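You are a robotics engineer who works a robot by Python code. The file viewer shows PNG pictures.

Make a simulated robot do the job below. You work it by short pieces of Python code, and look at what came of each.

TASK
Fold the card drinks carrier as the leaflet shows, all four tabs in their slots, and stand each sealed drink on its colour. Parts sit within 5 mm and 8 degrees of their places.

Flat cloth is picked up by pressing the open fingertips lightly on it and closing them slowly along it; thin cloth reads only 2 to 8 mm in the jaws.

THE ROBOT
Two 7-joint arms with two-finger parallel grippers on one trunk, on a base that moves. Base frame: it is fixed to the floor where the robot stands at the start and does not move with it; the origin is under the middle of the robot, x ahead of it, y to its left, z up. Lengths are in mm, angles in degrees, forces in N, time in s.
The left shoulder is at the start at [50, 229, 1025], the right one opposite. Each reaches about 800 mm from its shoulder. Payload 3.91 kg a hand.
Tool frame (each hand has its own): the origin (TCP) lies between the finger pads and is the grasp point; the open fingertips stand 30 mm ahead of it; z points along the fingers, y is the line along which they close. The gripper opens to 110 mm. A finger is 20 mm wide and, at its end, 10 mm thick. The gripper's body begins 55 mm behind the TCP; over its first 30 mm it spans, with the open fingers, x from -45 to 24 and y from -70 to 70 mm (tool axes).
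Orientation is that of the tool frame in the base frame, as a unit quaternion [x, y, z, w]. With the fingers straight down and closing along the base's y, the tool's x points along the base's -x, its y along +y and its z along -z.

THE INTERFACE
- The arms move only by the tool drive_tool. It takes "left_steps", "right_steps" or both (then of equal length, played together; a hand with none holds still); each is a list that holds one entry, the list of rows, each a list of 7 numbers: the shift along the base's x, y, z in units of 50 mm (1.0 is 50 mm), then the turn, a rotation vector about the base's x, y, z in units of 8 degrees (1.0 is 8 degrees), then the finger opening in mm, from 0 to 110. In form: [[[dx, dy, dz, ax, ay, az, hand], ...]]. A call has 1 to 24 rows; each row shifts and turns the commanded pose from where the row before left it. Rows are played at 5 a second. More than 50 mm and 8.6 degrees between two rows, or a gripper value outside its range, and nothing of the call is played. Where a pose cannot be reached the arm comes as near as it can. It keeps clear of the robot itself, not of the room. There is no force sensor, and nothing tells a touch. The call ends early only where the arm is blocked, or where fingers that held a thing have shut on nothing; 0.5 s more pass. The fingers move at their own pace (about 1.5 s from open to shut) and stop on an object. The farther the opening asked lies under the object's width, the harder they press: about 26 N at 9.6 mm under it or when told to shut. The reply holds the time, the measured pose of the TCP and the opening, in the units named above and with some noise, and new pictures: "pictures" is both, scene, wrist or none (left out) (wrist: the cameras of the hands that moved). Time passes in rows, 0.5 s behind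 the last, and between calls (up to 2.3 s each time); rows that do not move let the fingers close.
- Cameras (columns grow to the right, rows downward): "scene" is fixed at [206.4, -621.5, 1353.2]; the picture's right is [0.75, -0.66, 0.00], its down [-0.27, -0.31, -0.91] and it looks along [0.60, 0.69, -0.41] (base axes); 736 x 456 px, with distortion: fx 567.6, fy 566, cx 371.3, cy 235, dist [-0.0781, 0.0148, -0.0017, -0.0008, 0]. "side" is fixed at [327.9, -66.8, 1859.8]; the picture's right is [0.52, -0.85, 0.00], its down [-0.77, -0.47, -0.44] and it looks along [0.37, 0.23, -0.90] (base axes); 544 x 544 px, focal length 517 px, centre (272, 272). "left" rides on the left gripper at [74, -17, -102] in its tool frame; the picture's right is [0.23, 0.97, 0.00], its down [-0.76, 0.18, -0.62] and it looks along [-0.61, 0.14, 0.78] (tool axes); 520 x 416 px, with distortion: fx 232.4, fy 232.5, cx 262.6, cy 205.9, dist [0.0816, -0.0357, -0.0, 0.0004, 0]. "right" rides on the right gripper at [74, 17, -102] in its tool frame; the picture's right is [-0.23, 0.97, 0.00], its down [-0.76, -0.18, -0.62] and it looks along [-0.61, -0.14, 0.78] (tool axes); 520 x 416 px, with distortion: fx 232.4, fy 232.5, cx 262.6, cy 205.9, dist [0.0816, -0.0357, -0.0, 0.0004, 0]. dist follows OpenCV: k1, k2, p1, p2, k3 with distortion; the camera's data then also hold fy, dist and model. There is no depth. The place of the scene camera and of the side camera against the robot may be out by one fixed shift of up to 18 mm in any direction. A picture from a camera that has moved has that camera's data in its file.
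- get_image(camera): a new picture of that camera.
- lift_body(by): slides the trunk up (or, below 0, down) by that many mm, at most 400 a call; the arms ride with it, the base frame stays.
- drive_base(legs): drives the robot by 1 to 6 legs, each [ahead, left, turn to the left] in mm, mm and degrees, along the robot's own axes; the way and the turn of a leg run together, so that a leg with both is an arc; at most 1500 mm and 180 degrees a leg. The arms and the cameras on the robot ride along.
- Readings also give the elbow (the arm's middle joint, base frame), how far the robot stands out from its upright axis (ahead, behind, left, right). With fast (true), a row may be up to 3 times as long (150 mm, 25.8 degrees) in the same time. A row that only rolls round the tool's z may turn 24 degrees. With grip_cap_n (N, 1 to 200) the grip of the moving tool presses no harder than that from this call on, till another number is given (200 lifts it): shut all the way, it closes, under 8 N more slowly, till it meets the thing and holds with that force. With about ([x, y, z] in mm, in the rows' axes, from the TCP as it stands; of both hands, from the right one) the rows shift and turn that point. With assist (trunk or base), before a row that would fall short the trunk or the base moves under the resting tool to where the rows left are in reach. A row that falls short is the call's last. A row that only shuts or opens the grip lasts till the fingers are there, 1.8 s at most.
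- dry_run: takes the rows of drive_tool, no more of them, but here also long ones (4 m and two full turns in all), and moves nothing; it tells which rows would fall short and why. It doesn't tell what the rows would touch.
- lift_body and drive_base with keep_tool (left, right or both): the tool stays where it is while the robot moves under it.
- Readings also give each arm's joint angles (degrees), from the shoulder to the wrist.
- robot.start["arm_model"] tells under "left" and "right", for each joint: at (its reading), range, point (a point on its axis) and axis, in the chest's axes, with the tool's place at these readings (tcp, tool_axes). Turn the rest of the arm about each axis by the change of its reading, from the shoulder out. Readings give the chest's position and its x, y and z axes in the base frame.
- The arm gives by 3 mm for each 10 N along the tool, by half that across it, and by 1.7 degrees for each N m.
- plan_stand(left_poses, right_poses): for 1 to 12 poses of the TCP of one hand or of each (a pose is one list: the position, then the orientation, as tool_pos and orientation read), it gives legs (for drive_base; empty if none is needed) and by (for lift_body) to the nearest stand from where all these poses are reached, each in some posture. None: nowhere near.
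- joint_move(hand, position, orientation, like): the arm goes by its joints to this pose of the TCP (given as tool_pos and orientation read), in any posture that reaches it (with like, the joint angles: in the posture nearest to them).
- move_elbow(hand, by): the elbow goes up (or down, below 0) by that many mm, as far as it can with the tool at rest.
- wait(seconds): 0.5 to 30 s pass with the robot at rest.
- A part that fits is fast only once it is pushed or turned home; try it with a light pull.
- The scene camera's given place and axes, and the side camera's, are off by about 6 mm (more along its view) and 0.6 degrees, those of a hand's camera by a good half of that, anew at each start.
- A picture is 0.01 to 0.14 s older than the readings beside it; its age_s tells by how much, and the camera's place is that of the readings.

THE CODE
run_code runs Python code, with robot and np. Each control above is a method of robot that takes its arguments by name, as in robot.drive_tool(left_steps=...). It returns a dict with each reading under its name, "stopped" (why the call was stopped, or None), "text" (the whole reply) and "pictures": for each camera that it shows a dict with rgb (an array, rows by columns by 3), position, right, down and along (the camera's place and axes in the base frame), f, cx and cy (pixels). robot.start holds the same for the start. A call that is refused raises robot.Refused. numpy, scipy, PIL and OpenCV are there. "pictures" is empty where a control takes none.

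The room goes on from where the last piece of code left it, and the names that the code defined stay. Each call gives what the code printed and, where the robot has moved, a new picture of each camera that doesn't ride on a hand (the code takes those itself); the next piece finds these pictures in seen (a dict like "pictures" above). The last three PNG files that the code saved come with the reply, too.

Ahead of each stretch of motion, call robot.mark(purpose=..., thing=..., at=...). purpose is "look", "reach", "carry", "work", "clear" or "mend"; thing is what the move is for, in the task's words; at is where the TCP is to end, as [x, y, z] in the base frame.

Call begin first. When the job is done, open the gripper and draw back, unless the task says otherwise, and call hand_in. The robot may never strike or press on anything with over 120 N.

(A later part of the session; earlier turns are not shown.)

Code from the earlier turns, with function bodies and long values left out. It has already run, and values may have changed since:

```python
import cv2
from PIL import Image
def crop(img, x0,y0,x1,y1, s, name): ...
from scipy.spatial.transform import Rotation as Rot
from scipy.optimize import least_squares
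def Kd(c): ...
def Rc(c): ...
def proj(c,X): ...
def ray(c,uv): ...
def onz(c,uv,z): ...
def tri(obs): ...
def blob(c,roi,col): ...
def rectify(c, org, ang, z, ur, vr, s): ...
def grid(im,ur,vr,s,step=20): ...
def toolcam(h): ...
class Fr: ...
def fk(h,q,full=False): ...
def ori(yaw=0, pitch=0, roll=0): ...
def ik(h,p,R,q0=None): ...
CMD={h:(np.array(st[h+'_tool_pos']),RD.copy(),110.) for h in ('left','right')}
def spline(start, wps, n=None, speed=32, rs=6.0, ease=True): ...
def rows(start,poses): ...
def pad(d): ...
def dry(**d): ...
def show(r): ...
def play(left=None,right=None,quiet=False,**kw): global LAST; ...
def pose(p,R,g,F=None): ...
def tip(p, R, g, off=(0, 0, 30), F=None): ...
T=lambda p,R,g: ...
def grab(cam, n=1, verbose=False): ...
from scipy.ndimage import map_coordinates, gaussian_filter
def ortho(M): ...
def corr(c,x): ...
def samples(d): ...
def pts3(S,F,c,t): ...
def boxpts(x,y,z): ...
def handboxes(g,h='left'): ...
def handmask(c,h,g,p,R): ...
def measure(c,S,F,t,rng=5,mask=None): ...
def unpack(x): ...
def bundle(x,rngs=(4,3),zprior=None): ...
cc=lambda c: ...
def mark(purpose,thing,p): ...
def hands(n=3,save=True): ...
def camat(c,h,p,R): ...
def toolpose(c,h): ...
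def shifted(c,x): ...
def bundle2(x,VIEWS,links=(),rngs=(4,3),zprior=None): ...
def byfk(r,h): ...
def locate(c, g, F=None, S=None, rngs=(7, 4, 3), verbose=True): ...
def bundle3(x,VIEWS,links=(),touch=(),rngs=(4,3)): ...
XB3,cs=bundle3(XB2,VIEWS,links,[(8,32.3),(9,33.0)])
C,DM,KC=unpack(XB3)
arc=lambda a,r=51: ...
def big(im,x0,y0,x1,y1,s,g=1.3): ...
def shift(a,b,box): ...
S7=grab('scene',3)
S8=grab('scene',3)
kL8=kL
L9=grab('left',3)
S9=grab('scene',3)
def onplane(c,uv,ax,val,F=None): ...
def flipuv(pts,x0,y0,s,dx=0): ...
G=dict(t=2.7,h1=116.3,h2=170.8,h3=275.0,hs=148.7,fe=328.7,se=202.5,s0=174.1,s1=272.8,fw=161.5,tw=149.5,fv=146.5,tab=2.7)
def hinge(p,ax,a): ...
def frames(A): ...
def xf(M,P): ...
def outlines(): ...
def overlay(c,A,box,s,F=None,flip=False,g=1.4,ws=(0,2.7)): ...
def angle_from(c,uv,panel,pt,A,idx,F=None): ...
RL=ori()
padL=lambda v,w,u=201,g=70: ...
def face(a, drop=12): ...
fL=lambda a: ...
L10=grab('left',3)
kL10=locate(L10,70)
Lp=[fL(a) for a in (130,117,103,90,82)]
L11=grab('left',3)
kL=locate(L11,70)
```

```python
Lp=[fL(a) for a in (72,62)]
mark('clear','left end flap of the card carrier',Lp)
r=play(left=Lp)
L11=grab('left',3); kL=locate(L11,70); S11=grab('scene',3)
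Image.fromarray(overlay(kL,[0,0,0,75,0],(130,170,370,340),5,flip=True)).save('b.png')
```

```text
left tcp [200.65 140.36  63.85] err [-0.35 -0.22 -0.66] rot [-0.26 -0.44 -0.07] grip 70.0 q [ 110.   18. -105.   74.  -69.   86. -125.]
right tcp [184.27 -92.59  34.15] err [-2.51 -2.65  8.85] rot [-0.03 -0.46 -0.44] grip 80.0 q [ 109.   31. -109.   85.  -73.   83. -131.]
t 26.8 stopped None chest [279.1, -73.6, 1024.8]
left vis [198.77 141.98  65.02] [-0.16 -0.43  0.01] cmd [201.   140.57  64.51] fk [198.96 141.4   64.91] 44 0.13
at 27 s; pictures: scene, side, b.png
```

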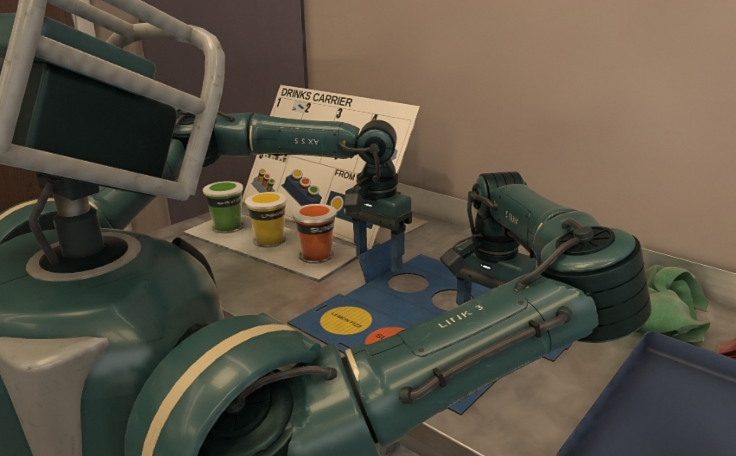

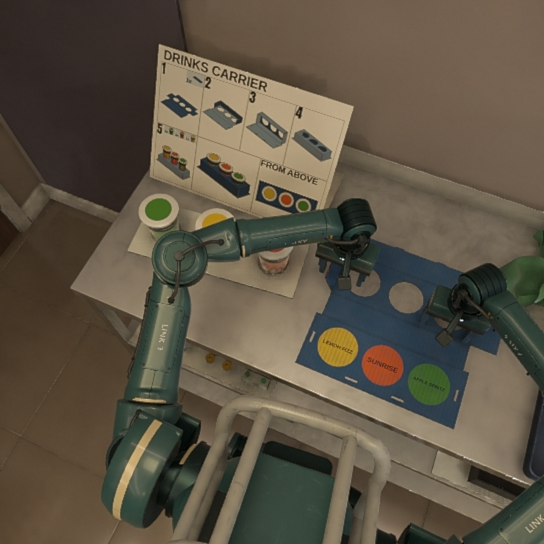

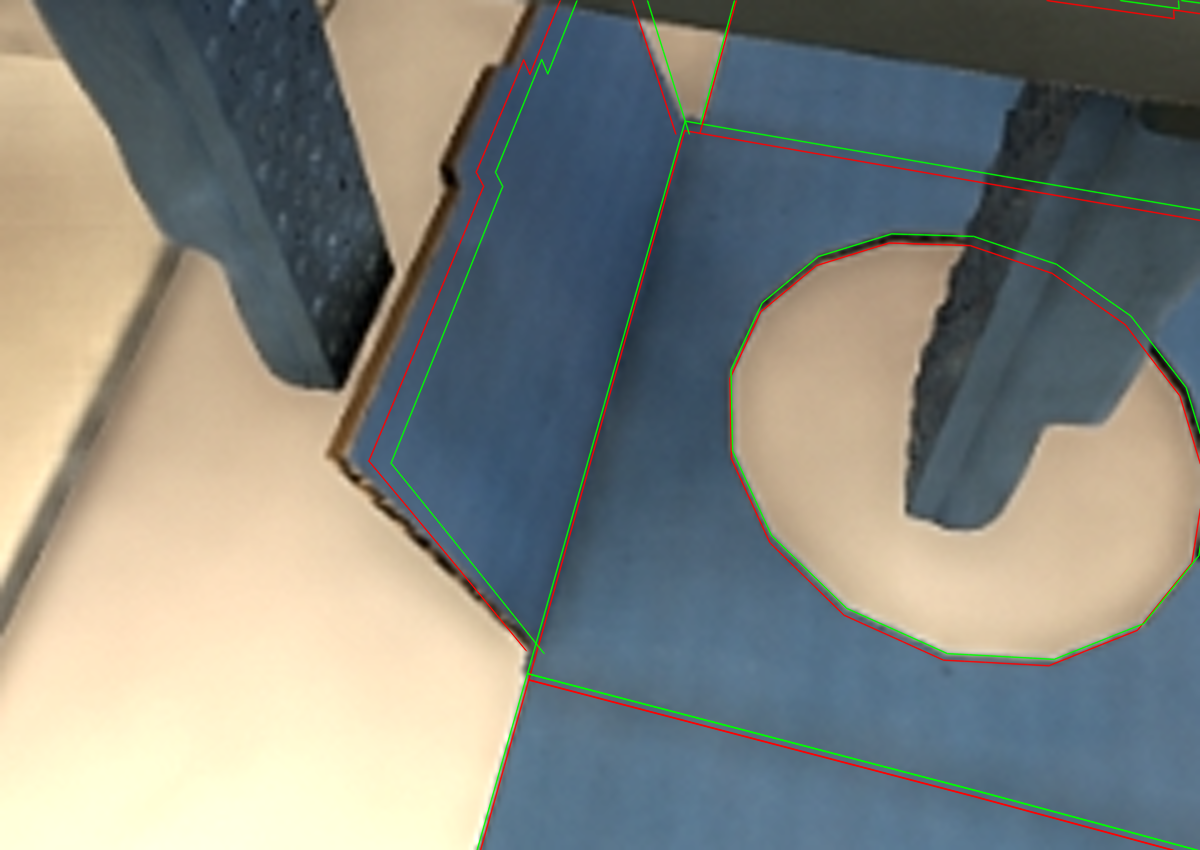

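```python
Lp=[fL(a) for a in (72,90,108,125,140,152,160)]
mark('work','left end flap of the card carrier',Lp)
r=play(left=Lp)
L12=grab('left',3); kL=locate(L12,70)
Image.fromarray(overlay(kL,[0,0,0,160,0],(130,170,370,340),5,flip=True)).save('b.png')
```

```text
left tcp [200.69  76.29  45.75] err [-0.31 -0.14  0.11] rot [-0.15 -0.45 -0.2 ] grip 70.1 q [ 108.    7. -106.   67.  -69.   85. -123.]
right tcp [184.27 -92.59  34.15] err [-2.51 -2.65  8.85] rot [-0.03 -0.46 -0.44] grip 80.0 q [ 109.   31. -109.   85.  -73.   83. -131.]
t 28.5 stopped None chest [279.1, -73.5, 1024.1]
left vis [198.81  77.93  45.84] [-0.15 -0.47 -0.02] cmd [201.    76.43  45.64] fk [198.67  76.5   45.89] 41 0.11
at 29 s; pictures: scene, side, b.png
```

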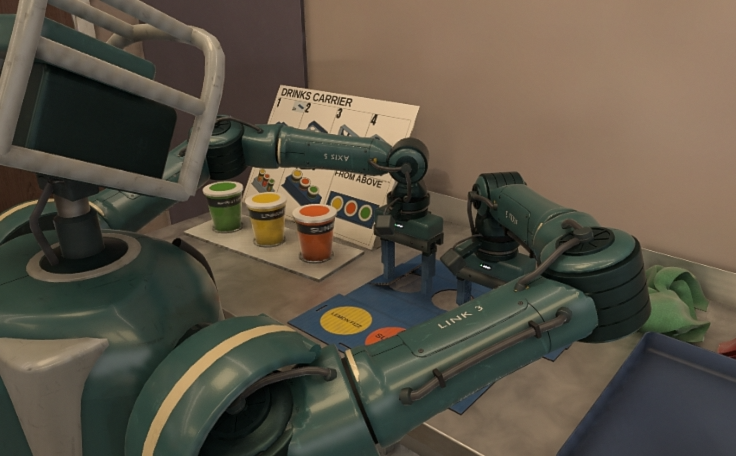

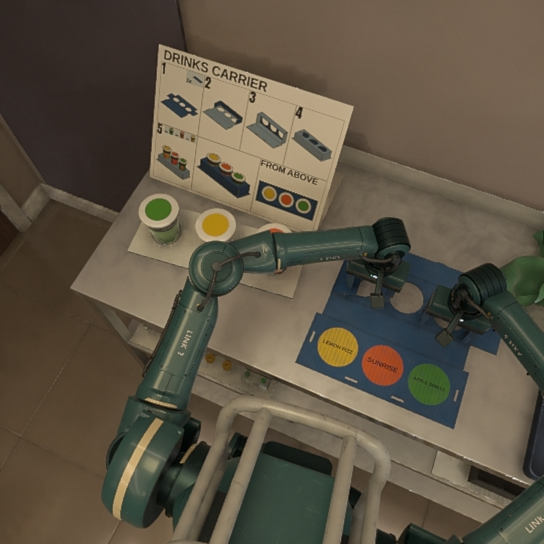

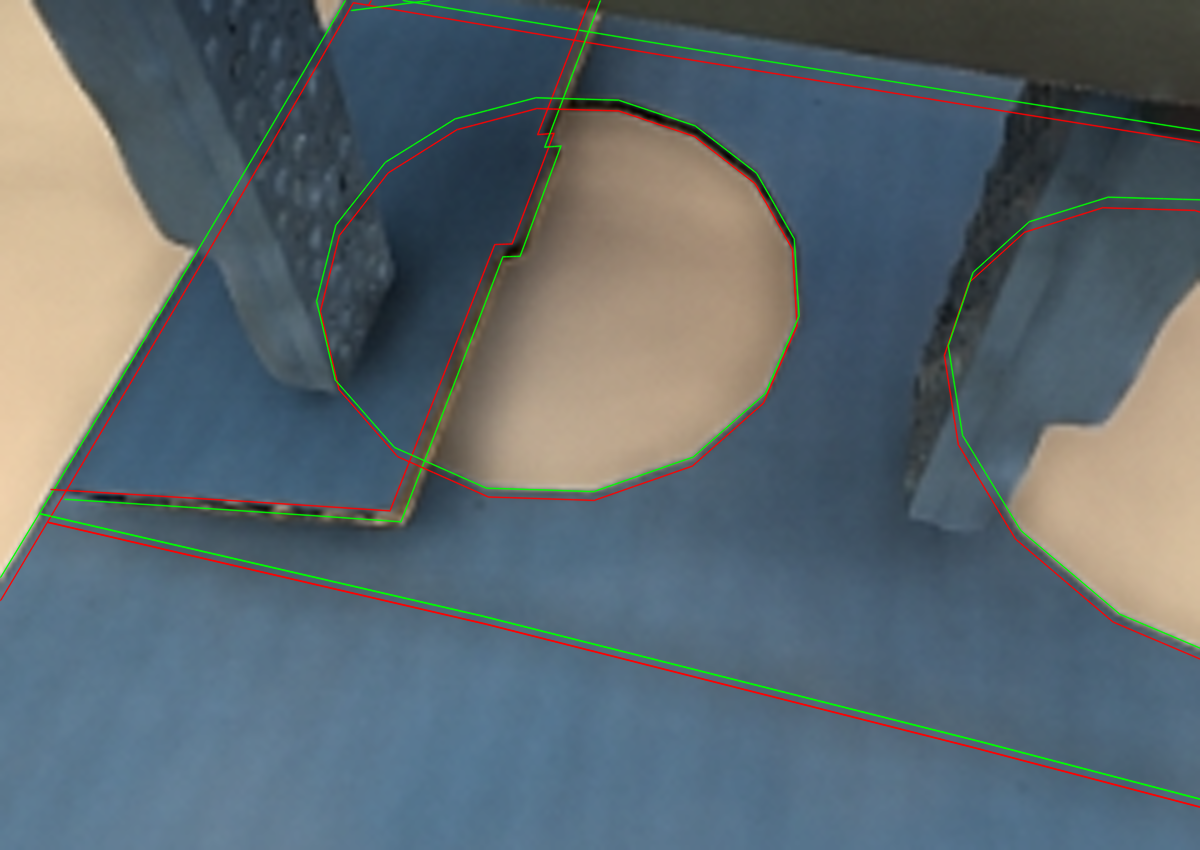

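```python
Lp=[fL(169),fL(174)]
mark('work','left end flap of the card carrier',Lp)
r=play(left=Lp,quiet=True)
L13=grab('left',3); kL13=locate(L13,70)
Image.fromarray(overlay(kL13,[0,0,0,175,0],(130,170,370,340),5,flip=True)).save('a.png')
Lp=[fL(a) for a in (163,145,125,105,88,72)]
mark('clear','left end flap of the card carrier',Lp)
r=play(left=Lp)
L14=grab('left',3); kL14=locate(L14,70)
Image.fromarray(overlay(kL14,[0,0,0,88,0],(130,170,370,340),5,flip=True)).save('b.png')
```

```text
left vis [198.75  75.85  38.41] [-0.04 -0.46  0.03] cmd [201.    73.87  35.98] fk [198.83  74.59  38.04] 41 0.19
left tcp [199.24 132.68  70.65] err [-1.76  0.52  2.32] rot [-0.26 -0.44 -0.07] grip 70.0 q [ 110.   16. -105.   73.  -69.   87. -125.]
right tcp [184.27 -92.59  34.15] err [-2.51 -2.65  8.85] rot [-0.03 -0.46 -0.44] grip 80.0 q [ 109.   31. -109.   85.  -73.   83. -131.]
t 31.0 stopped None chest [279.1, -73.6, 1024.1]
left vis [198.79 134.07  71.07] [-0.14 -0.45  0.05] cmd [201.   132.16  68.34] fk [198.7  133.18  71.15] 50 0.15
at 31 s; pictures: scene, side, a.png, b.png
```

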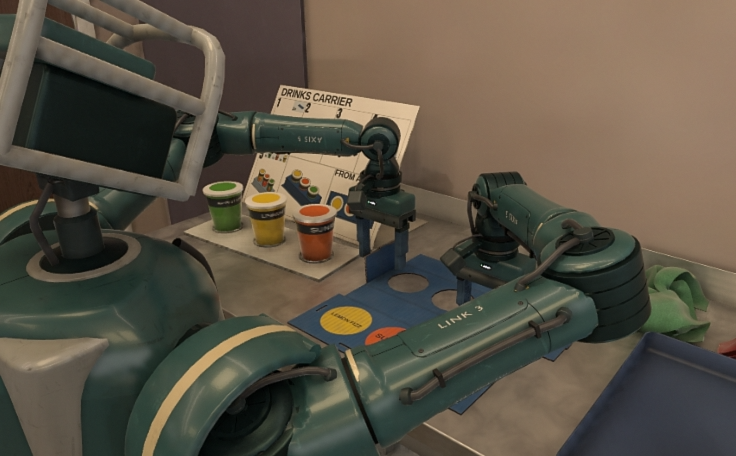

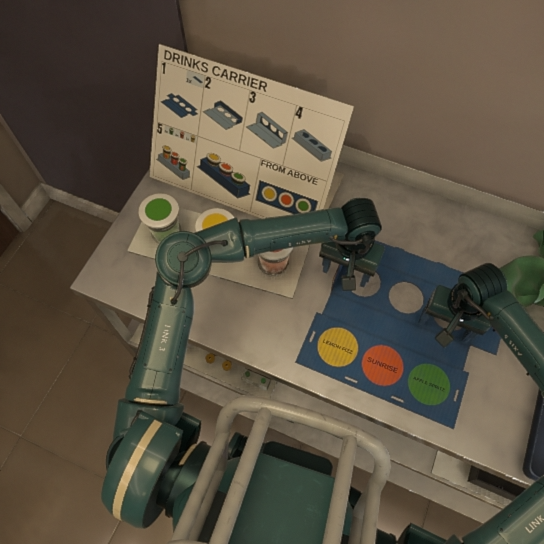

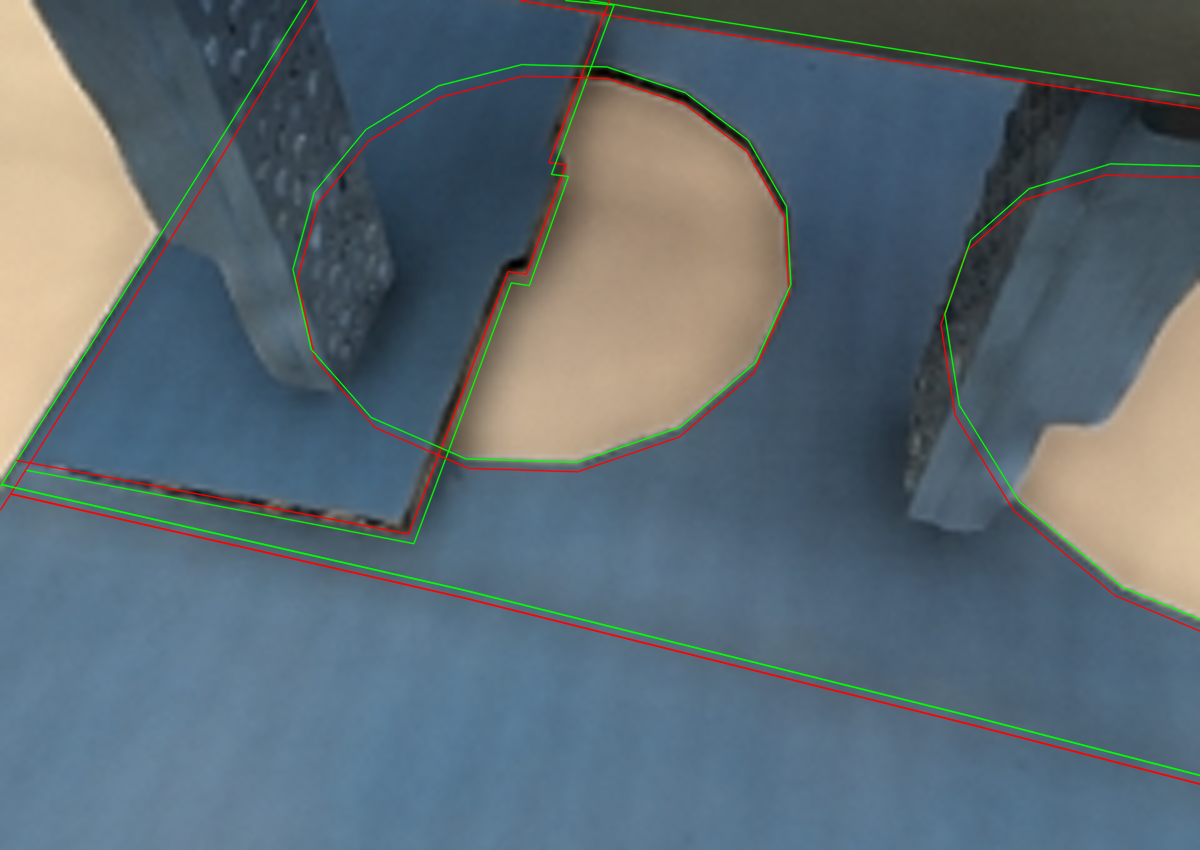

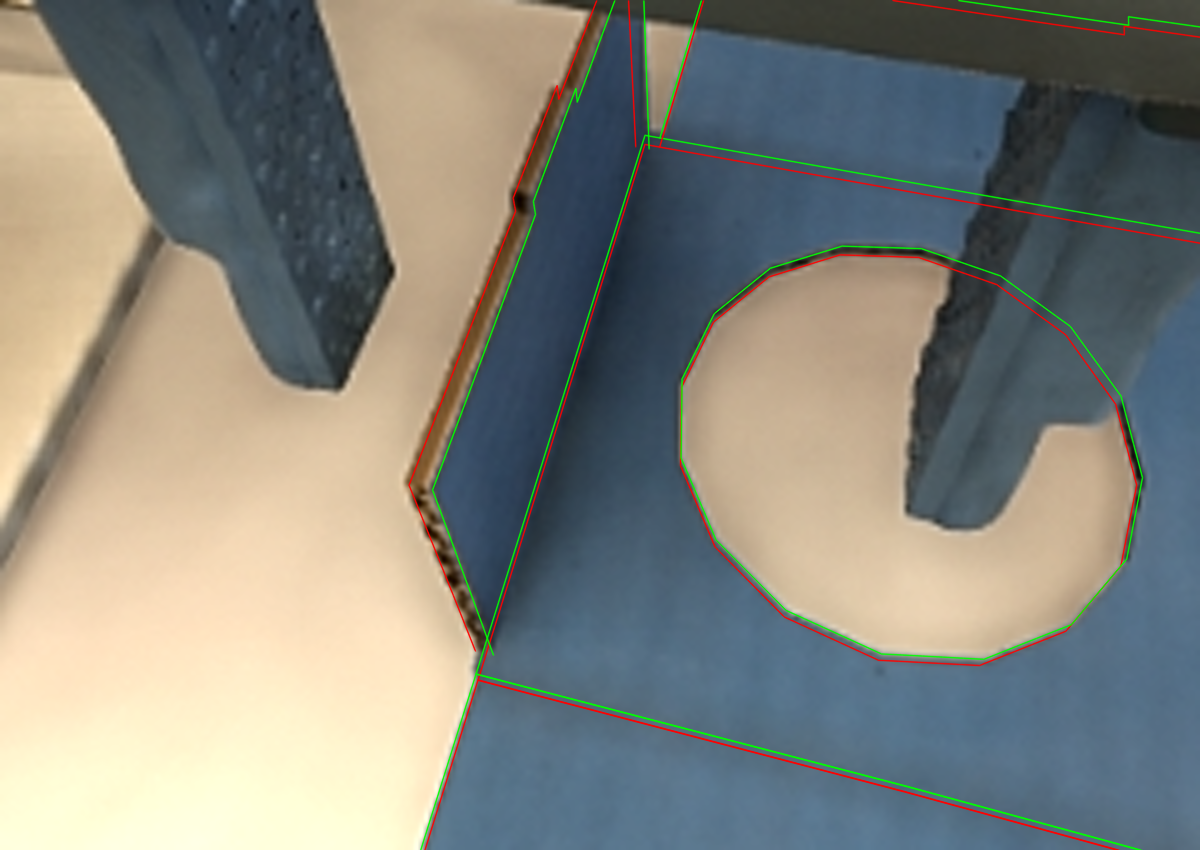

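```python
def profile(c,M,a,b,dirn,rng=6,F=None,n=15):
    # mean colour across the model edge a-b, along dirn (panel frame, mm)
    F=F or C; s=np.arange(-rng,rng+.01,.1); P=np.linspace(a,b,n)[:,None,:]+s[None,:,None]*np.array(dirn,float)
    uv=proj(c,F.w(xf(M,P.reshape(-1,3))))
    return s,np.stack([map_coordinates(c['rgb'][...,k],uv[:,::-1].T,order=1,mode='nearest').reshape(n,-1).mean(0) for k in range(3)],1)
def edge_off(c,M,a,b,dirn,rng=4,F=None,ch=(1,0,-1)):
    s,p=profile(c,M,a,b,dirn,rng,F); g=gaussian_filter(p@np.array(ch,float),3,order=1,mode='nearest'); return round(float(s[np.argmax(g)]),2)
I4=np.eye(4)
for nm,k in (('L1',cs[2]),('R1',cs[3]),('side',cs[5])):
    print(nm,'left slot',[149.7+s*edge_off(k,I4,[56,149.7,2.7],[72,149.7,2.7],[0,s,0],5,ch=(1,0,0)) for s in (1,-1)],'right',[-149.7+s*edge_off(k,I4,[56,-149.7,2.7],[72,-149.7,2.7],[0,s,0],5,ch=(1,0,0)) for s in (1,-1)],
      'front',[11.6+s*edge_off(k,I4,[11.6,39,2.7],[11.6,55,2.7],[s,0,0],5,ch=(1,0,0)) for s in (1,-1)],'len',[64+s*edge_off(k,I4,[64,149,2.7],[64,150.4,2.7],[s,0,0],16,ch=(1,0,0)) for s in (1,-1)])
M=frames([0,0,0,90,0])['L']
print('inner face at the edge',edge_off(kL14,M,[178,202.5,2.7],[209,202.5,2.7],[0,0,-1],5),'outer',edge_off(kL14,M,[178,202.5,0],[209,202.5,0],[0,0,-1],5,ch=(0,0,1)))
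for a in (170,171,172,173):
    M=frames([0,0,0,a,0])['L']; print(a,edge_off(kL13,M,[174.1,185,0],[174.1,200,0],[-1,0,0],2.5),edge_off(kL13,M,[178,202.5,0],[209,202.5,0],[0,1,0],1.5))
```

```text
L1 left slot [148.39999999999998, 151.6] right [-154.0, -144.7] front [9.7, 13.6] len [51.9, 75.5]
R1 left slot [147.5, 150.39999999999998] right [-150.7, -147.5] front [9.7, 14.1] len [52.4, 75.7]
side left slot [147.0, 152.0] right [-151.2, -147.2] front [9.5, 13.7] len [52.0, 75.4]
inner face at the edge 2.1 outer 2.4
170 0.4 0.8
171 0.1 0.4
172 -0.2 -0.1
173 -0.5 -0.5
at 31 s; pictures: none, as the robot has not moved
```

```python
Lp=[fL(a) for a in (90,112,134,154,168)]+[padL(108.7,5),padL(108.7,3.8)]
mark('work','left end flap of the card carrier',Lp)
r=play(left=Lp)
L15=grab('left',3); kL15=locate(L15,70)
for a in (171,172,173,174,175,176,177):
    M=frames([0,0,0,a,0])['L']; print(a,edge_off(kL15,M,[174.1,185,0],[174.1,200,0],[-1,0,0],2.5),edge_off(kL15,M,[178,202.5,0],[209,202.5,0],[0,1,0],1.5))
Image.fromarray(overlay(kL15,[0,0,0,175,0],(130,170,370,340),5,flip=True)).save('a.png')
```

```text
left tcp [200.01  74.37  38.35] err [-0.99  0.67  4.55] rot [ 0.08 -0.47 -0.07] grip 70.1 q [ 107.    7. -106.   66.  -69.   84. -122.]
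right tcp [184.27 -92.59  34.25] err [-2.51 -2.65  8.95] rot [-0.05 -0.69 -0.32] grip 80.0 q [ 109.   31. -109.   85.  -73.   83. -131.]
t 32.5 stopped None chest [278.5, -73.6, 1024.8]
left vis [199.11  76.06  38.14] [ 0.02 -0.46  0.01] cmd [201.   73.7  33.8] fk [198.82  74.26  37.98] 41 0.18
171 0.1 0.4
172 -0.2 0.0
173 -0.5 -0.5
174 -0.8 -0.9
175 -1.1 -1.1
176 -1.4 -1.2
177 -1.7 -1.3
at 33 s; pictures: scene, side, a.png
```

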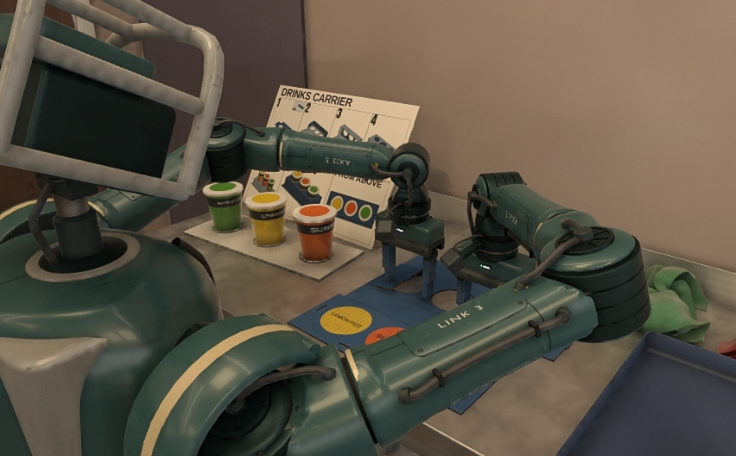

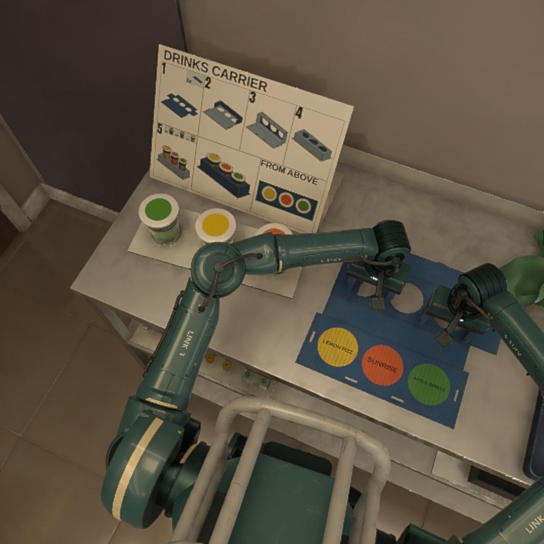

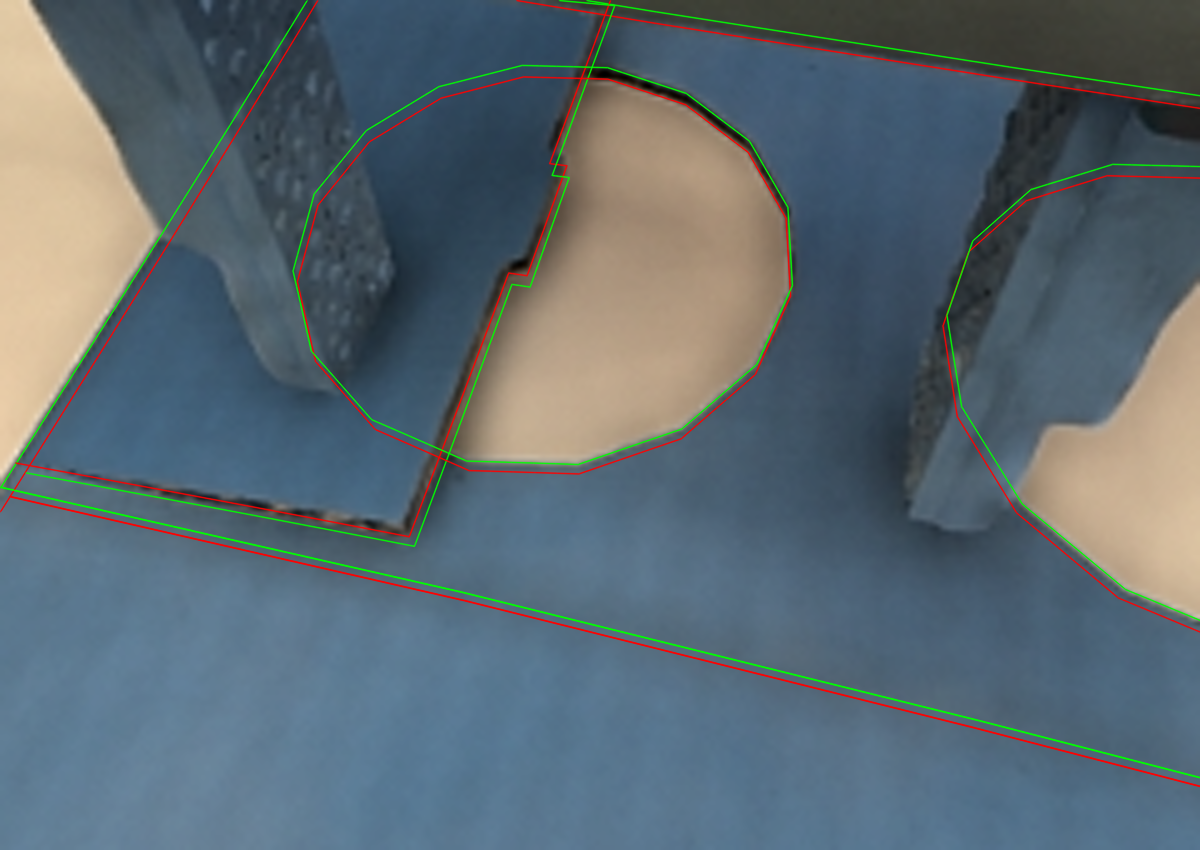

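```python
Lp=[fL(a) for a in (163,143,122,103)]+[padL(152,46),padL(153,62),padL(140,66,u=198)]
mark('clear','left end flap of the card carrier',Lp)
r=play(left=Lp)
L16=grab('left',3); kL=locate(L16,70)
M=frames([0,0,0,90,0])['L']
print('inner face at the edge',edge_off(kL,M,[178,202.5,2.7],[195,202.5,2.7],[0,0,-1],5),'outer',edge_off(kL,M,[178,202.5,0],[195,202.5,0],[0,0,-1],5,ch=(0,0,1)))
Image.fromarray(overlay(kL,[0,0,0,88,0],(130,170,370,340),5,flip=True)).save('a.png')
holdL=lambda u,v,w,p=25,g=70: tip([u,v,w],ori(0,p),g,off=(10,0,30))
padR=lambda v,w,u=201,g=104: tip([u,-v,w],ori(roll=0.7),g,off=(0,-g/2,30))
padF=lambda u,w,v=-20,g=104,p=-0.7: tip([u,v,w],ori(-90,p),g,off=(0,g/2,30))
print(ori(-90))
for v in (-20,-72):
  dry(left=[holdL(190,84,40),holdL(190,84,0)],right=[CMD['right'],CMD['right'],padR(207,10),padR(197,0),padR(150,50),padR(108,8,g=70),padR(155,70),padF(335,70,v),padF(335,0,v),padF(275,50,v),padF(234,8,v,g=40),padF(285,70,v,g=40),padF(285,0,v,g=40),padF(175,105,v,g=40)])
```

```text
left tcp [198.1  105.26  96.25] err [0.1  0.26 0.25] rot [-0.25 -0.33 -0.07] grip 70.2 q [ 112.   12. -103.   68.  -67.   90. -125.]
right tcp [184.27 -92.59  34.15] err [-2.51 -2.65  8.85] rot [-0.04 -0.57 -0.44] grip 80.0 q [ 109.   31. -109.   85.  -73.   83. -131.]
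t 34.3 stopped None chest [279.1, -73.6, 1024.6]
left vis [196.84 106.39  97.3 ] [-0.1  -0.18  0.03] cmd [198. 105.  96.] fk [196.9  105.36  97.11] 59 0.12
inner face at the edge -1.3 outer -1.0
[[-0.  1.  0.]
 [ 1.  0.  0.]
 [ 0.  0. -1.]]
every row is in reach
every row is in reach
at 34 s; pictures: scene, side, a.png
```

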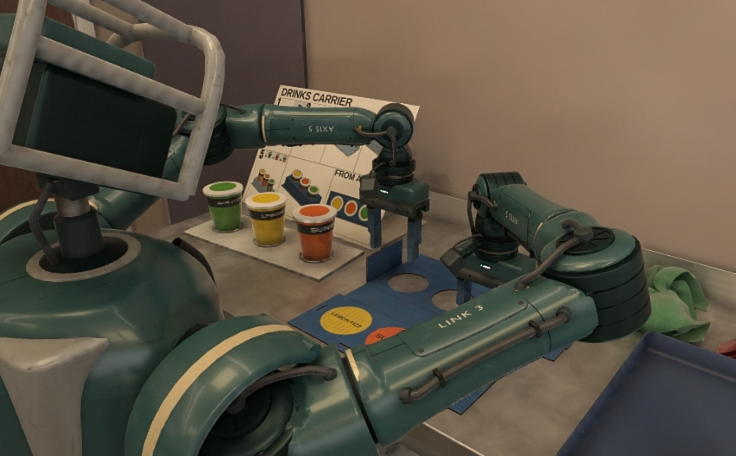

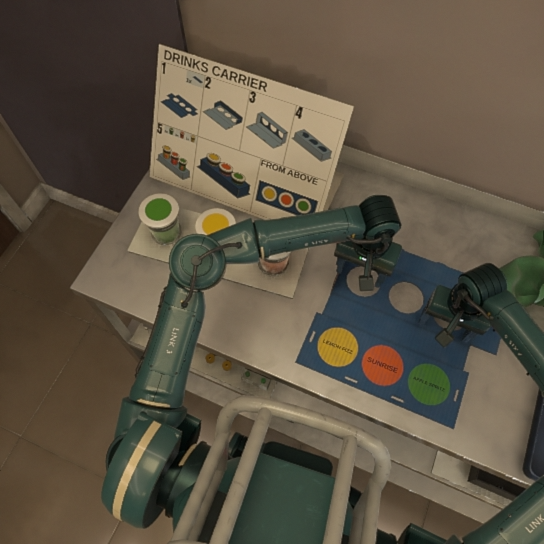

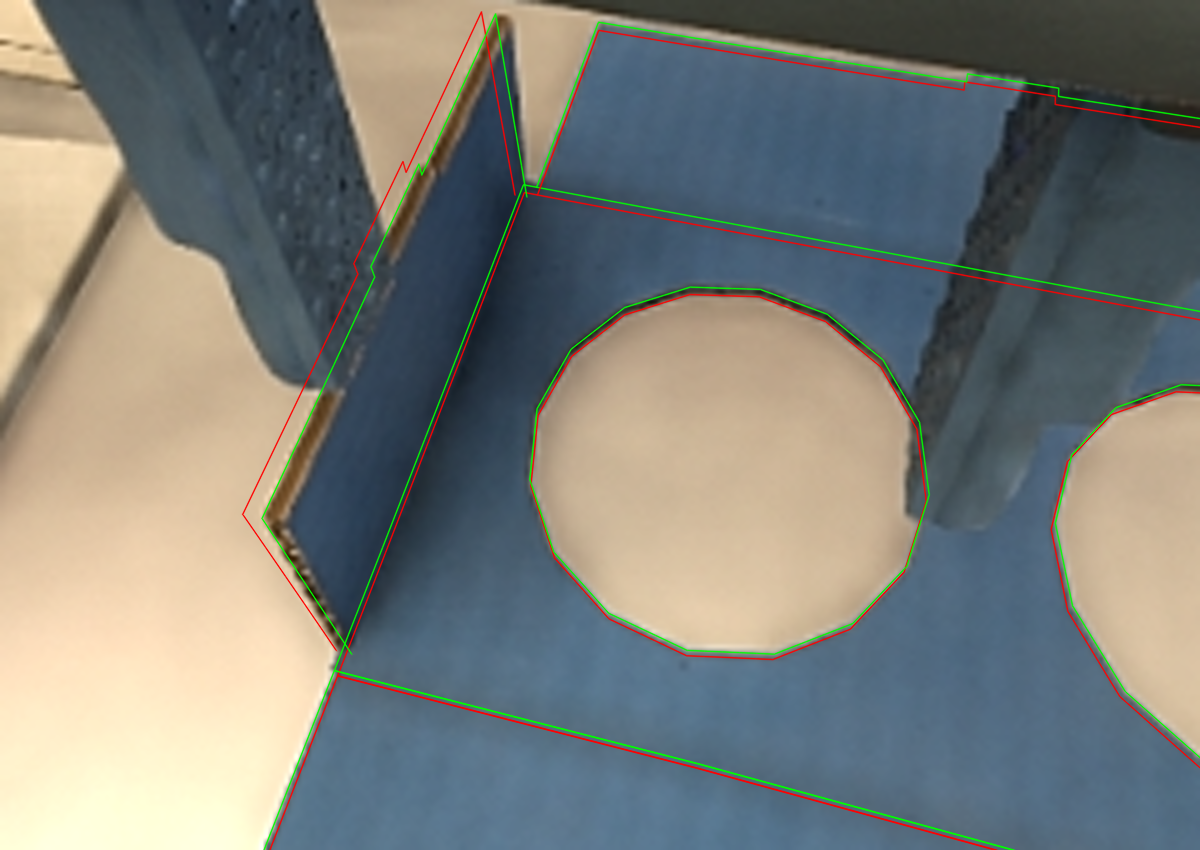

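```python
Lp=spline(CMD['left'],[holdL(191,83,55,6),holdL(191,83,8),holdL(191,83,-5)],n=9)
Rp=[tip([186.5,-90,6],ori(),80)]+spline(tip([186.5,-90,6],ori(),80),[padR(165,14,u=192),padR(207,9),padR(207.5,-0.3)],n=8)
dry(left=Lp,right=Rp)
mark('reach','right end flap of the card carrier',Rp)
r=play(left=Lp,right=Rp)
L17,R17=hands(3); kL=locate(L17,70); kR=locate(R17,104)
print('inner face at the edge',edge_off(kL,M,[174.1,195,2.7],[174.1,201,2.7],[0,0,-1],5))
```

```text
every row is in reach
left tcp [187.24  83.19  34.75] err [-0.15  0.19  8.34] rot [-0.01 -0.84  0.02] grip 70.3 q [ 115.   14. -113.   94.  -93.   67.  -97.]
right tcp [ 200.09 -158.63   30.15] err [-0.91 -2.76 -0.18] rot [-0.02 -0.16 -0.07] grip 104.3 q [ 109.   38. -110.   81.  -74.   84. -141.]
t 36.5 stopped None chest [280.4, -73.5, 1025.7]
left by cam [188.38  84.17  33.65] err [0.99 1.17 7.23] rot [-0.05 -0.85 -0.  ]
right by cam [ 199.82 -157.3    31.32] err [-1.18 -1.43  0.99] rot [-0.07 -0.12  0.01]
left vis [186.53  84.18  34.22] [  0.04 -25.77   0.19] cmd [187.38  83.    26.42] fk [187.97  82.97  34.12] 53 0.19
right vis [ 198.74 -156.11   31.43] [ 0.73 -0.11  0.06] cmd [ 201.   -155.87   30.33] fk [ 199.8  -158.49   31.05] 36 0.1
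inner face at the edge -1.2
at 36 s; pictures: scene, side, a.png, b.png
```

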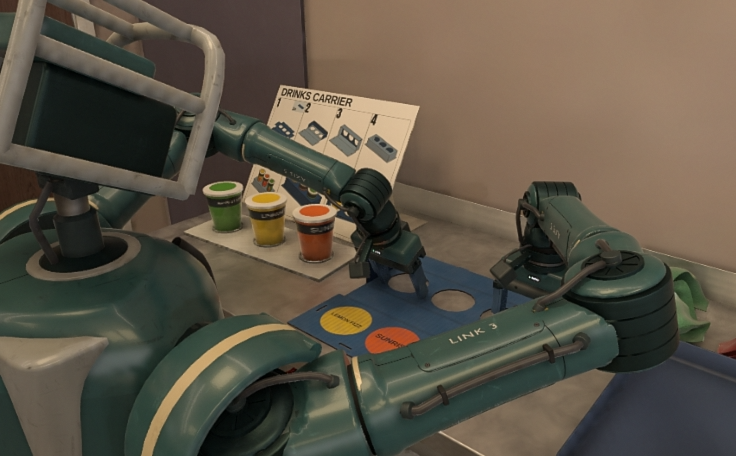

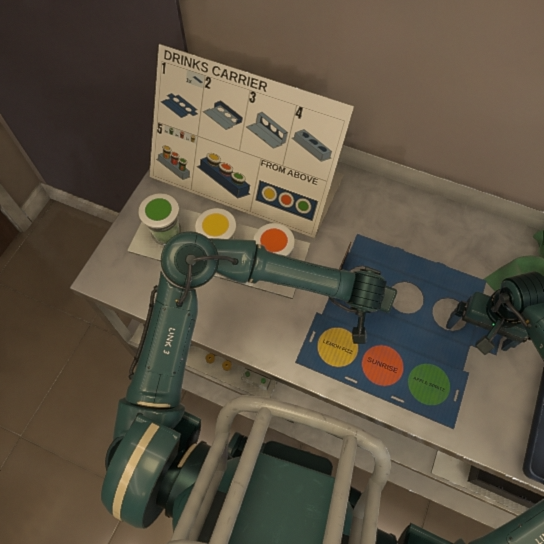

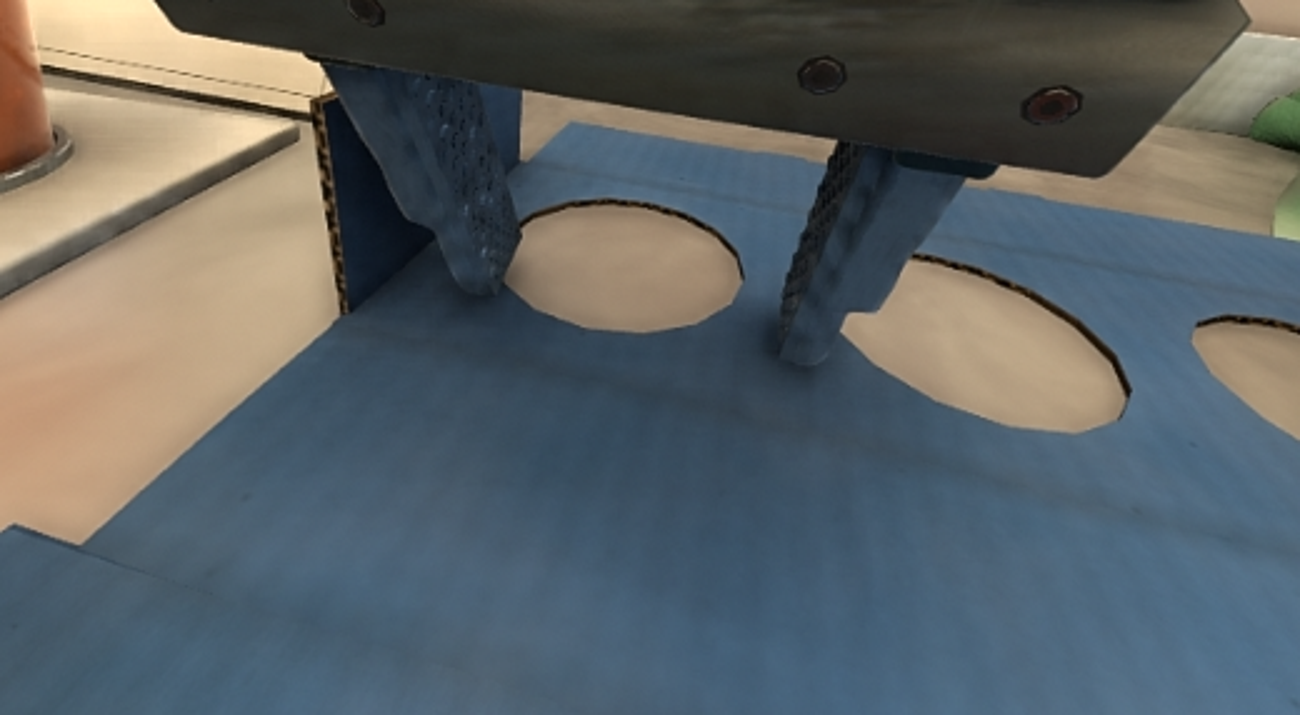

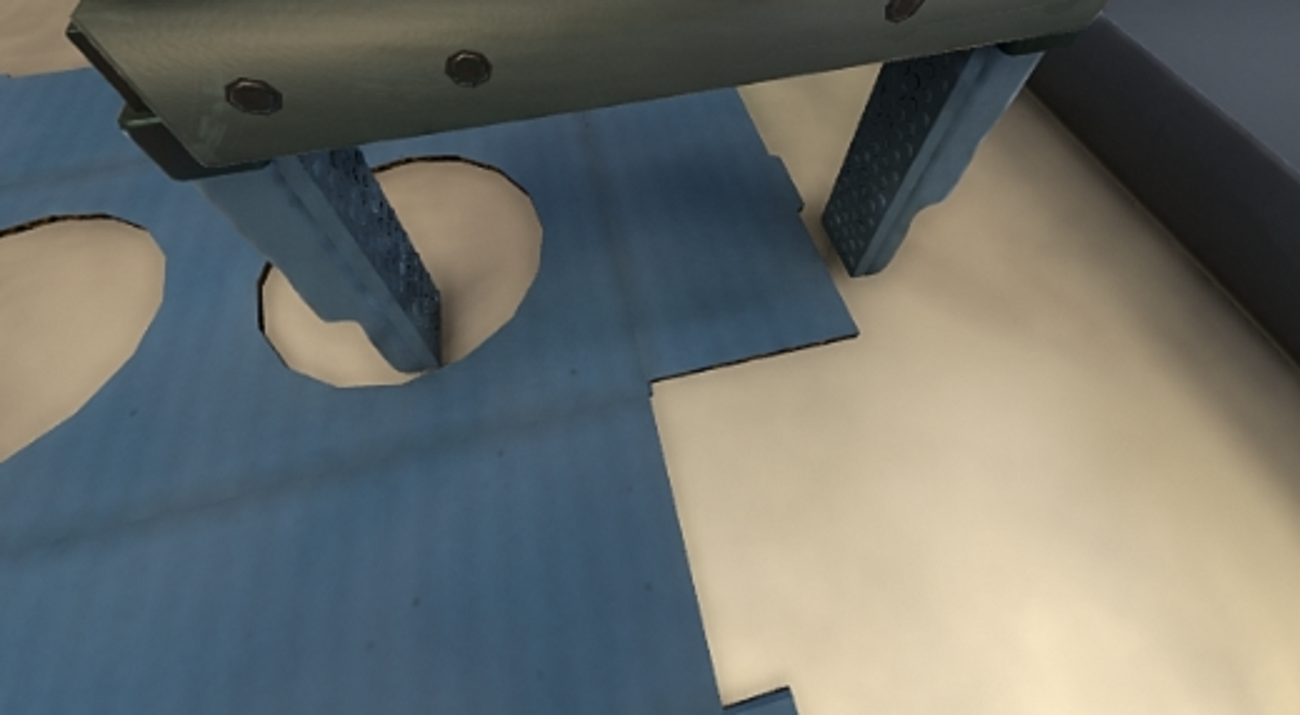

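```python
padR=lambda v,w,u=202.3,g=104: tip([u,-v,w],ori(roll=0.7),g,off=(0,-g/2,30))
arcR=lambda a,r: padR(149.2+r*np.cos(np.radians(a)),1.2+r*np.sin(np.radians(a)))
Rp=[padR(205,-1.5),padR(200,-1.5),padR(196.5,-1.5),padR(196,-0.6)]+[arcR(a,47) for a in (5,13,23,34)]
mark('work','right end flap of the card carrier',Rp)
r=play(right=Rp)
R18=grab('right',2); kR=locate(R18,106)
Image.fromarray(overlay(kR,[0,0,0,91,32],(200,170,440,340),5,flip=True)).save('a.png')
```

```text
left tcp [187.31  83.68  34.75] err [-0.08  0.68  8.34] rot [ 0.1  -0.96  0.04] grip 70.3 q [ 115.   14. -113.   95.  -93.   67.  -97.]
right tcp [ 199.73 -142.92   58.75] err [-2.57 -6.39  0.64] rot [-1.16  0.03 -0.31] grip 105.8 q [ 111.   35. -108.   80.  -72.   88. -140.]
t 38.5 stopped None chest [280.3, -74.0, 1025.4]
right vis [ 199.9  -141.23   59.03] [-0.39  0.01 -0.17] cmd [ 202.3  -136.54   58.12] fk [ 200.63 -142.48   58.27] 37 0.1
at 39 s; pictures: scene, side, a.png
```

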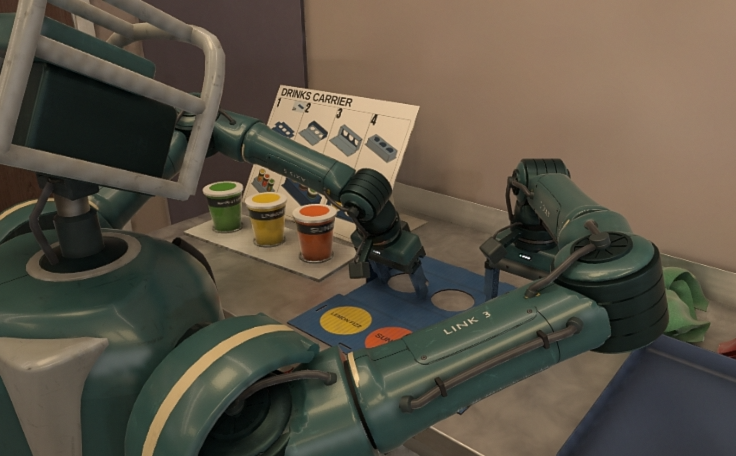

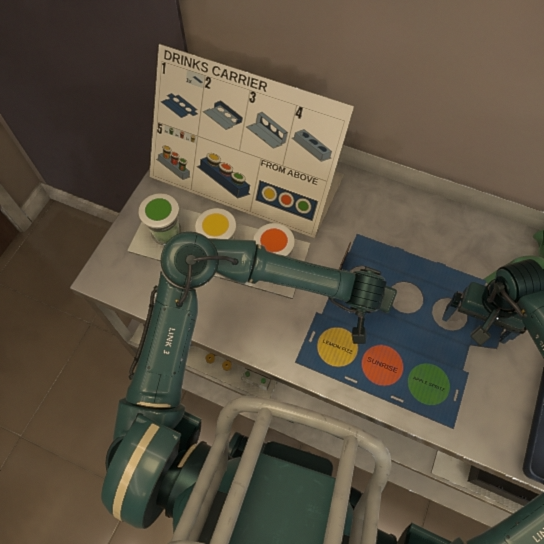

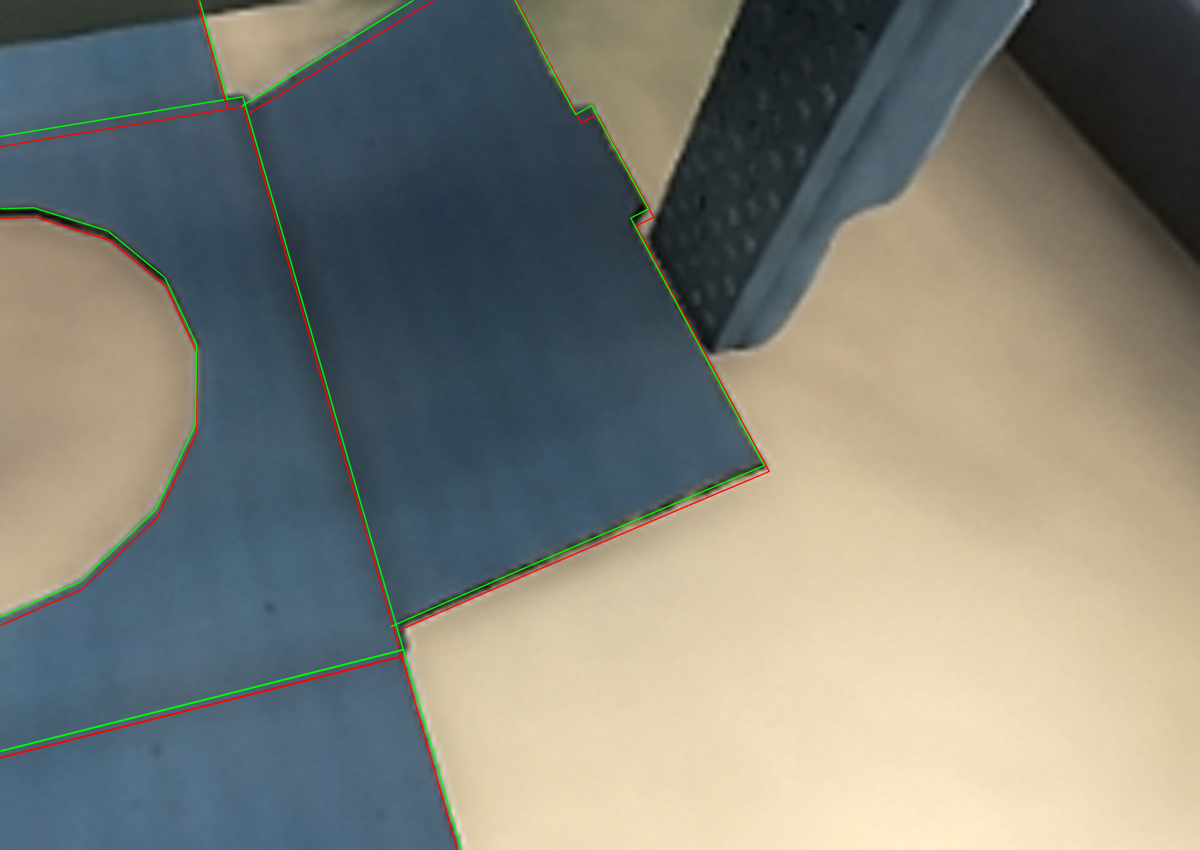

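```python
arcR=lambda a,r,g: padR(149.2+r*np.cos(np.radians(a)),1.2+r*np.sin(np.radians(a)),g=g)
Rp=[arcR(*x) for x in ((46,47.5,104),(58,48,97),(70,49,90),(82,49.5,83),(94,49.5,76),(106,49,70),(118,48,70),(131,46.5,70),(144,45.5,70),(157,45,70),(167,45,70))]+[padR(104.6,6.5,g=70)]*2
dry(right=Rp)
mark('work','right end flap of the card carrier',Rp)
r=play(right=Rp)
R19=grab('right',2); kR19=locate(R19,70)
Image.fromarray(overlay(kR19,[0,0,0,91,171.5],(180,170,420,340),5,flip=True)).save('a.png')
Rp=[arcR(a,44,70) for a in (163,143,122,103,86,74)]
mark('clear','right end flap of the card carrier',Rp)
r=play(right=Rp)
R20=grab('right',3); kR=locate(R20,70)
MR=frames([0,0,0,90,90])['R']
print('inner face at the edge',edge_off(kR,MR,[178,-202.5,2.7],[209,-202.5,2.7],[0,0,-1],8),'outer',edge_off(kR,MR,[178,-202.5,0],[209,-202.5,0],[0,0,-1],8,ch=(0,0,1)))
Image.fromarray(overlay(kR,[0,0,0,91,90],(180,170,420,340),5,flip=True)).save('b.png')
```

```text
every row is in reach
left tcp [187.31  83.68  34.75] err [-0.08  0.68  8.34] rot [ 0.1  -0.96  0.04] grip 70.3 q [ 115.   14. -113.   94.  -93.   67.  -97.]
right tcp [201.22 -72.51  39.05] err [-1.08 -2.54  2.13] rot [-0.38 -0.37  0.04] grip 70.3 q [ 109.   26. -108.   79.  -72.   84. -133.]
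t 41.4 stopped None chest [280.3, -73.4, 1025.7]
right vis [199.89 -70.68  39.57] [ 0.36 -0.33  0.01] cmd [202.3  -69.97  36.93] fk [201.01 -71.77  39.41] 38 0.19
left tcp [187.31  83.68  34.75] err [-0.08  0.68  8.34] rot [ 0.11 -0.85  0.04] grip 70.3 q [ 115.   14. -113.   94.  -93.   67.  -97.]
right tcp [ 201.47 -128.12   72.25] err [-0.83 -1.42 -1.67] rot [-0.02 -0.16 -0.07] grip 70.3 q [ 113.   33. -108.   78.  -70.   88. -139.]
t 43.7 stopped None chest [280.8, -72.5, 1024.3]
right vis [ 200.51 -126.5    74.21] [ 0.63 -0.1  -0.03] cmd [ 202.3  -126.7    73.92] fk [ 201.67 -127.11   74.11] 52 0.1
inner face at the edge 1.1 outer 1.4
at 44 s; pictures: scene, side, a.png, b.png
```

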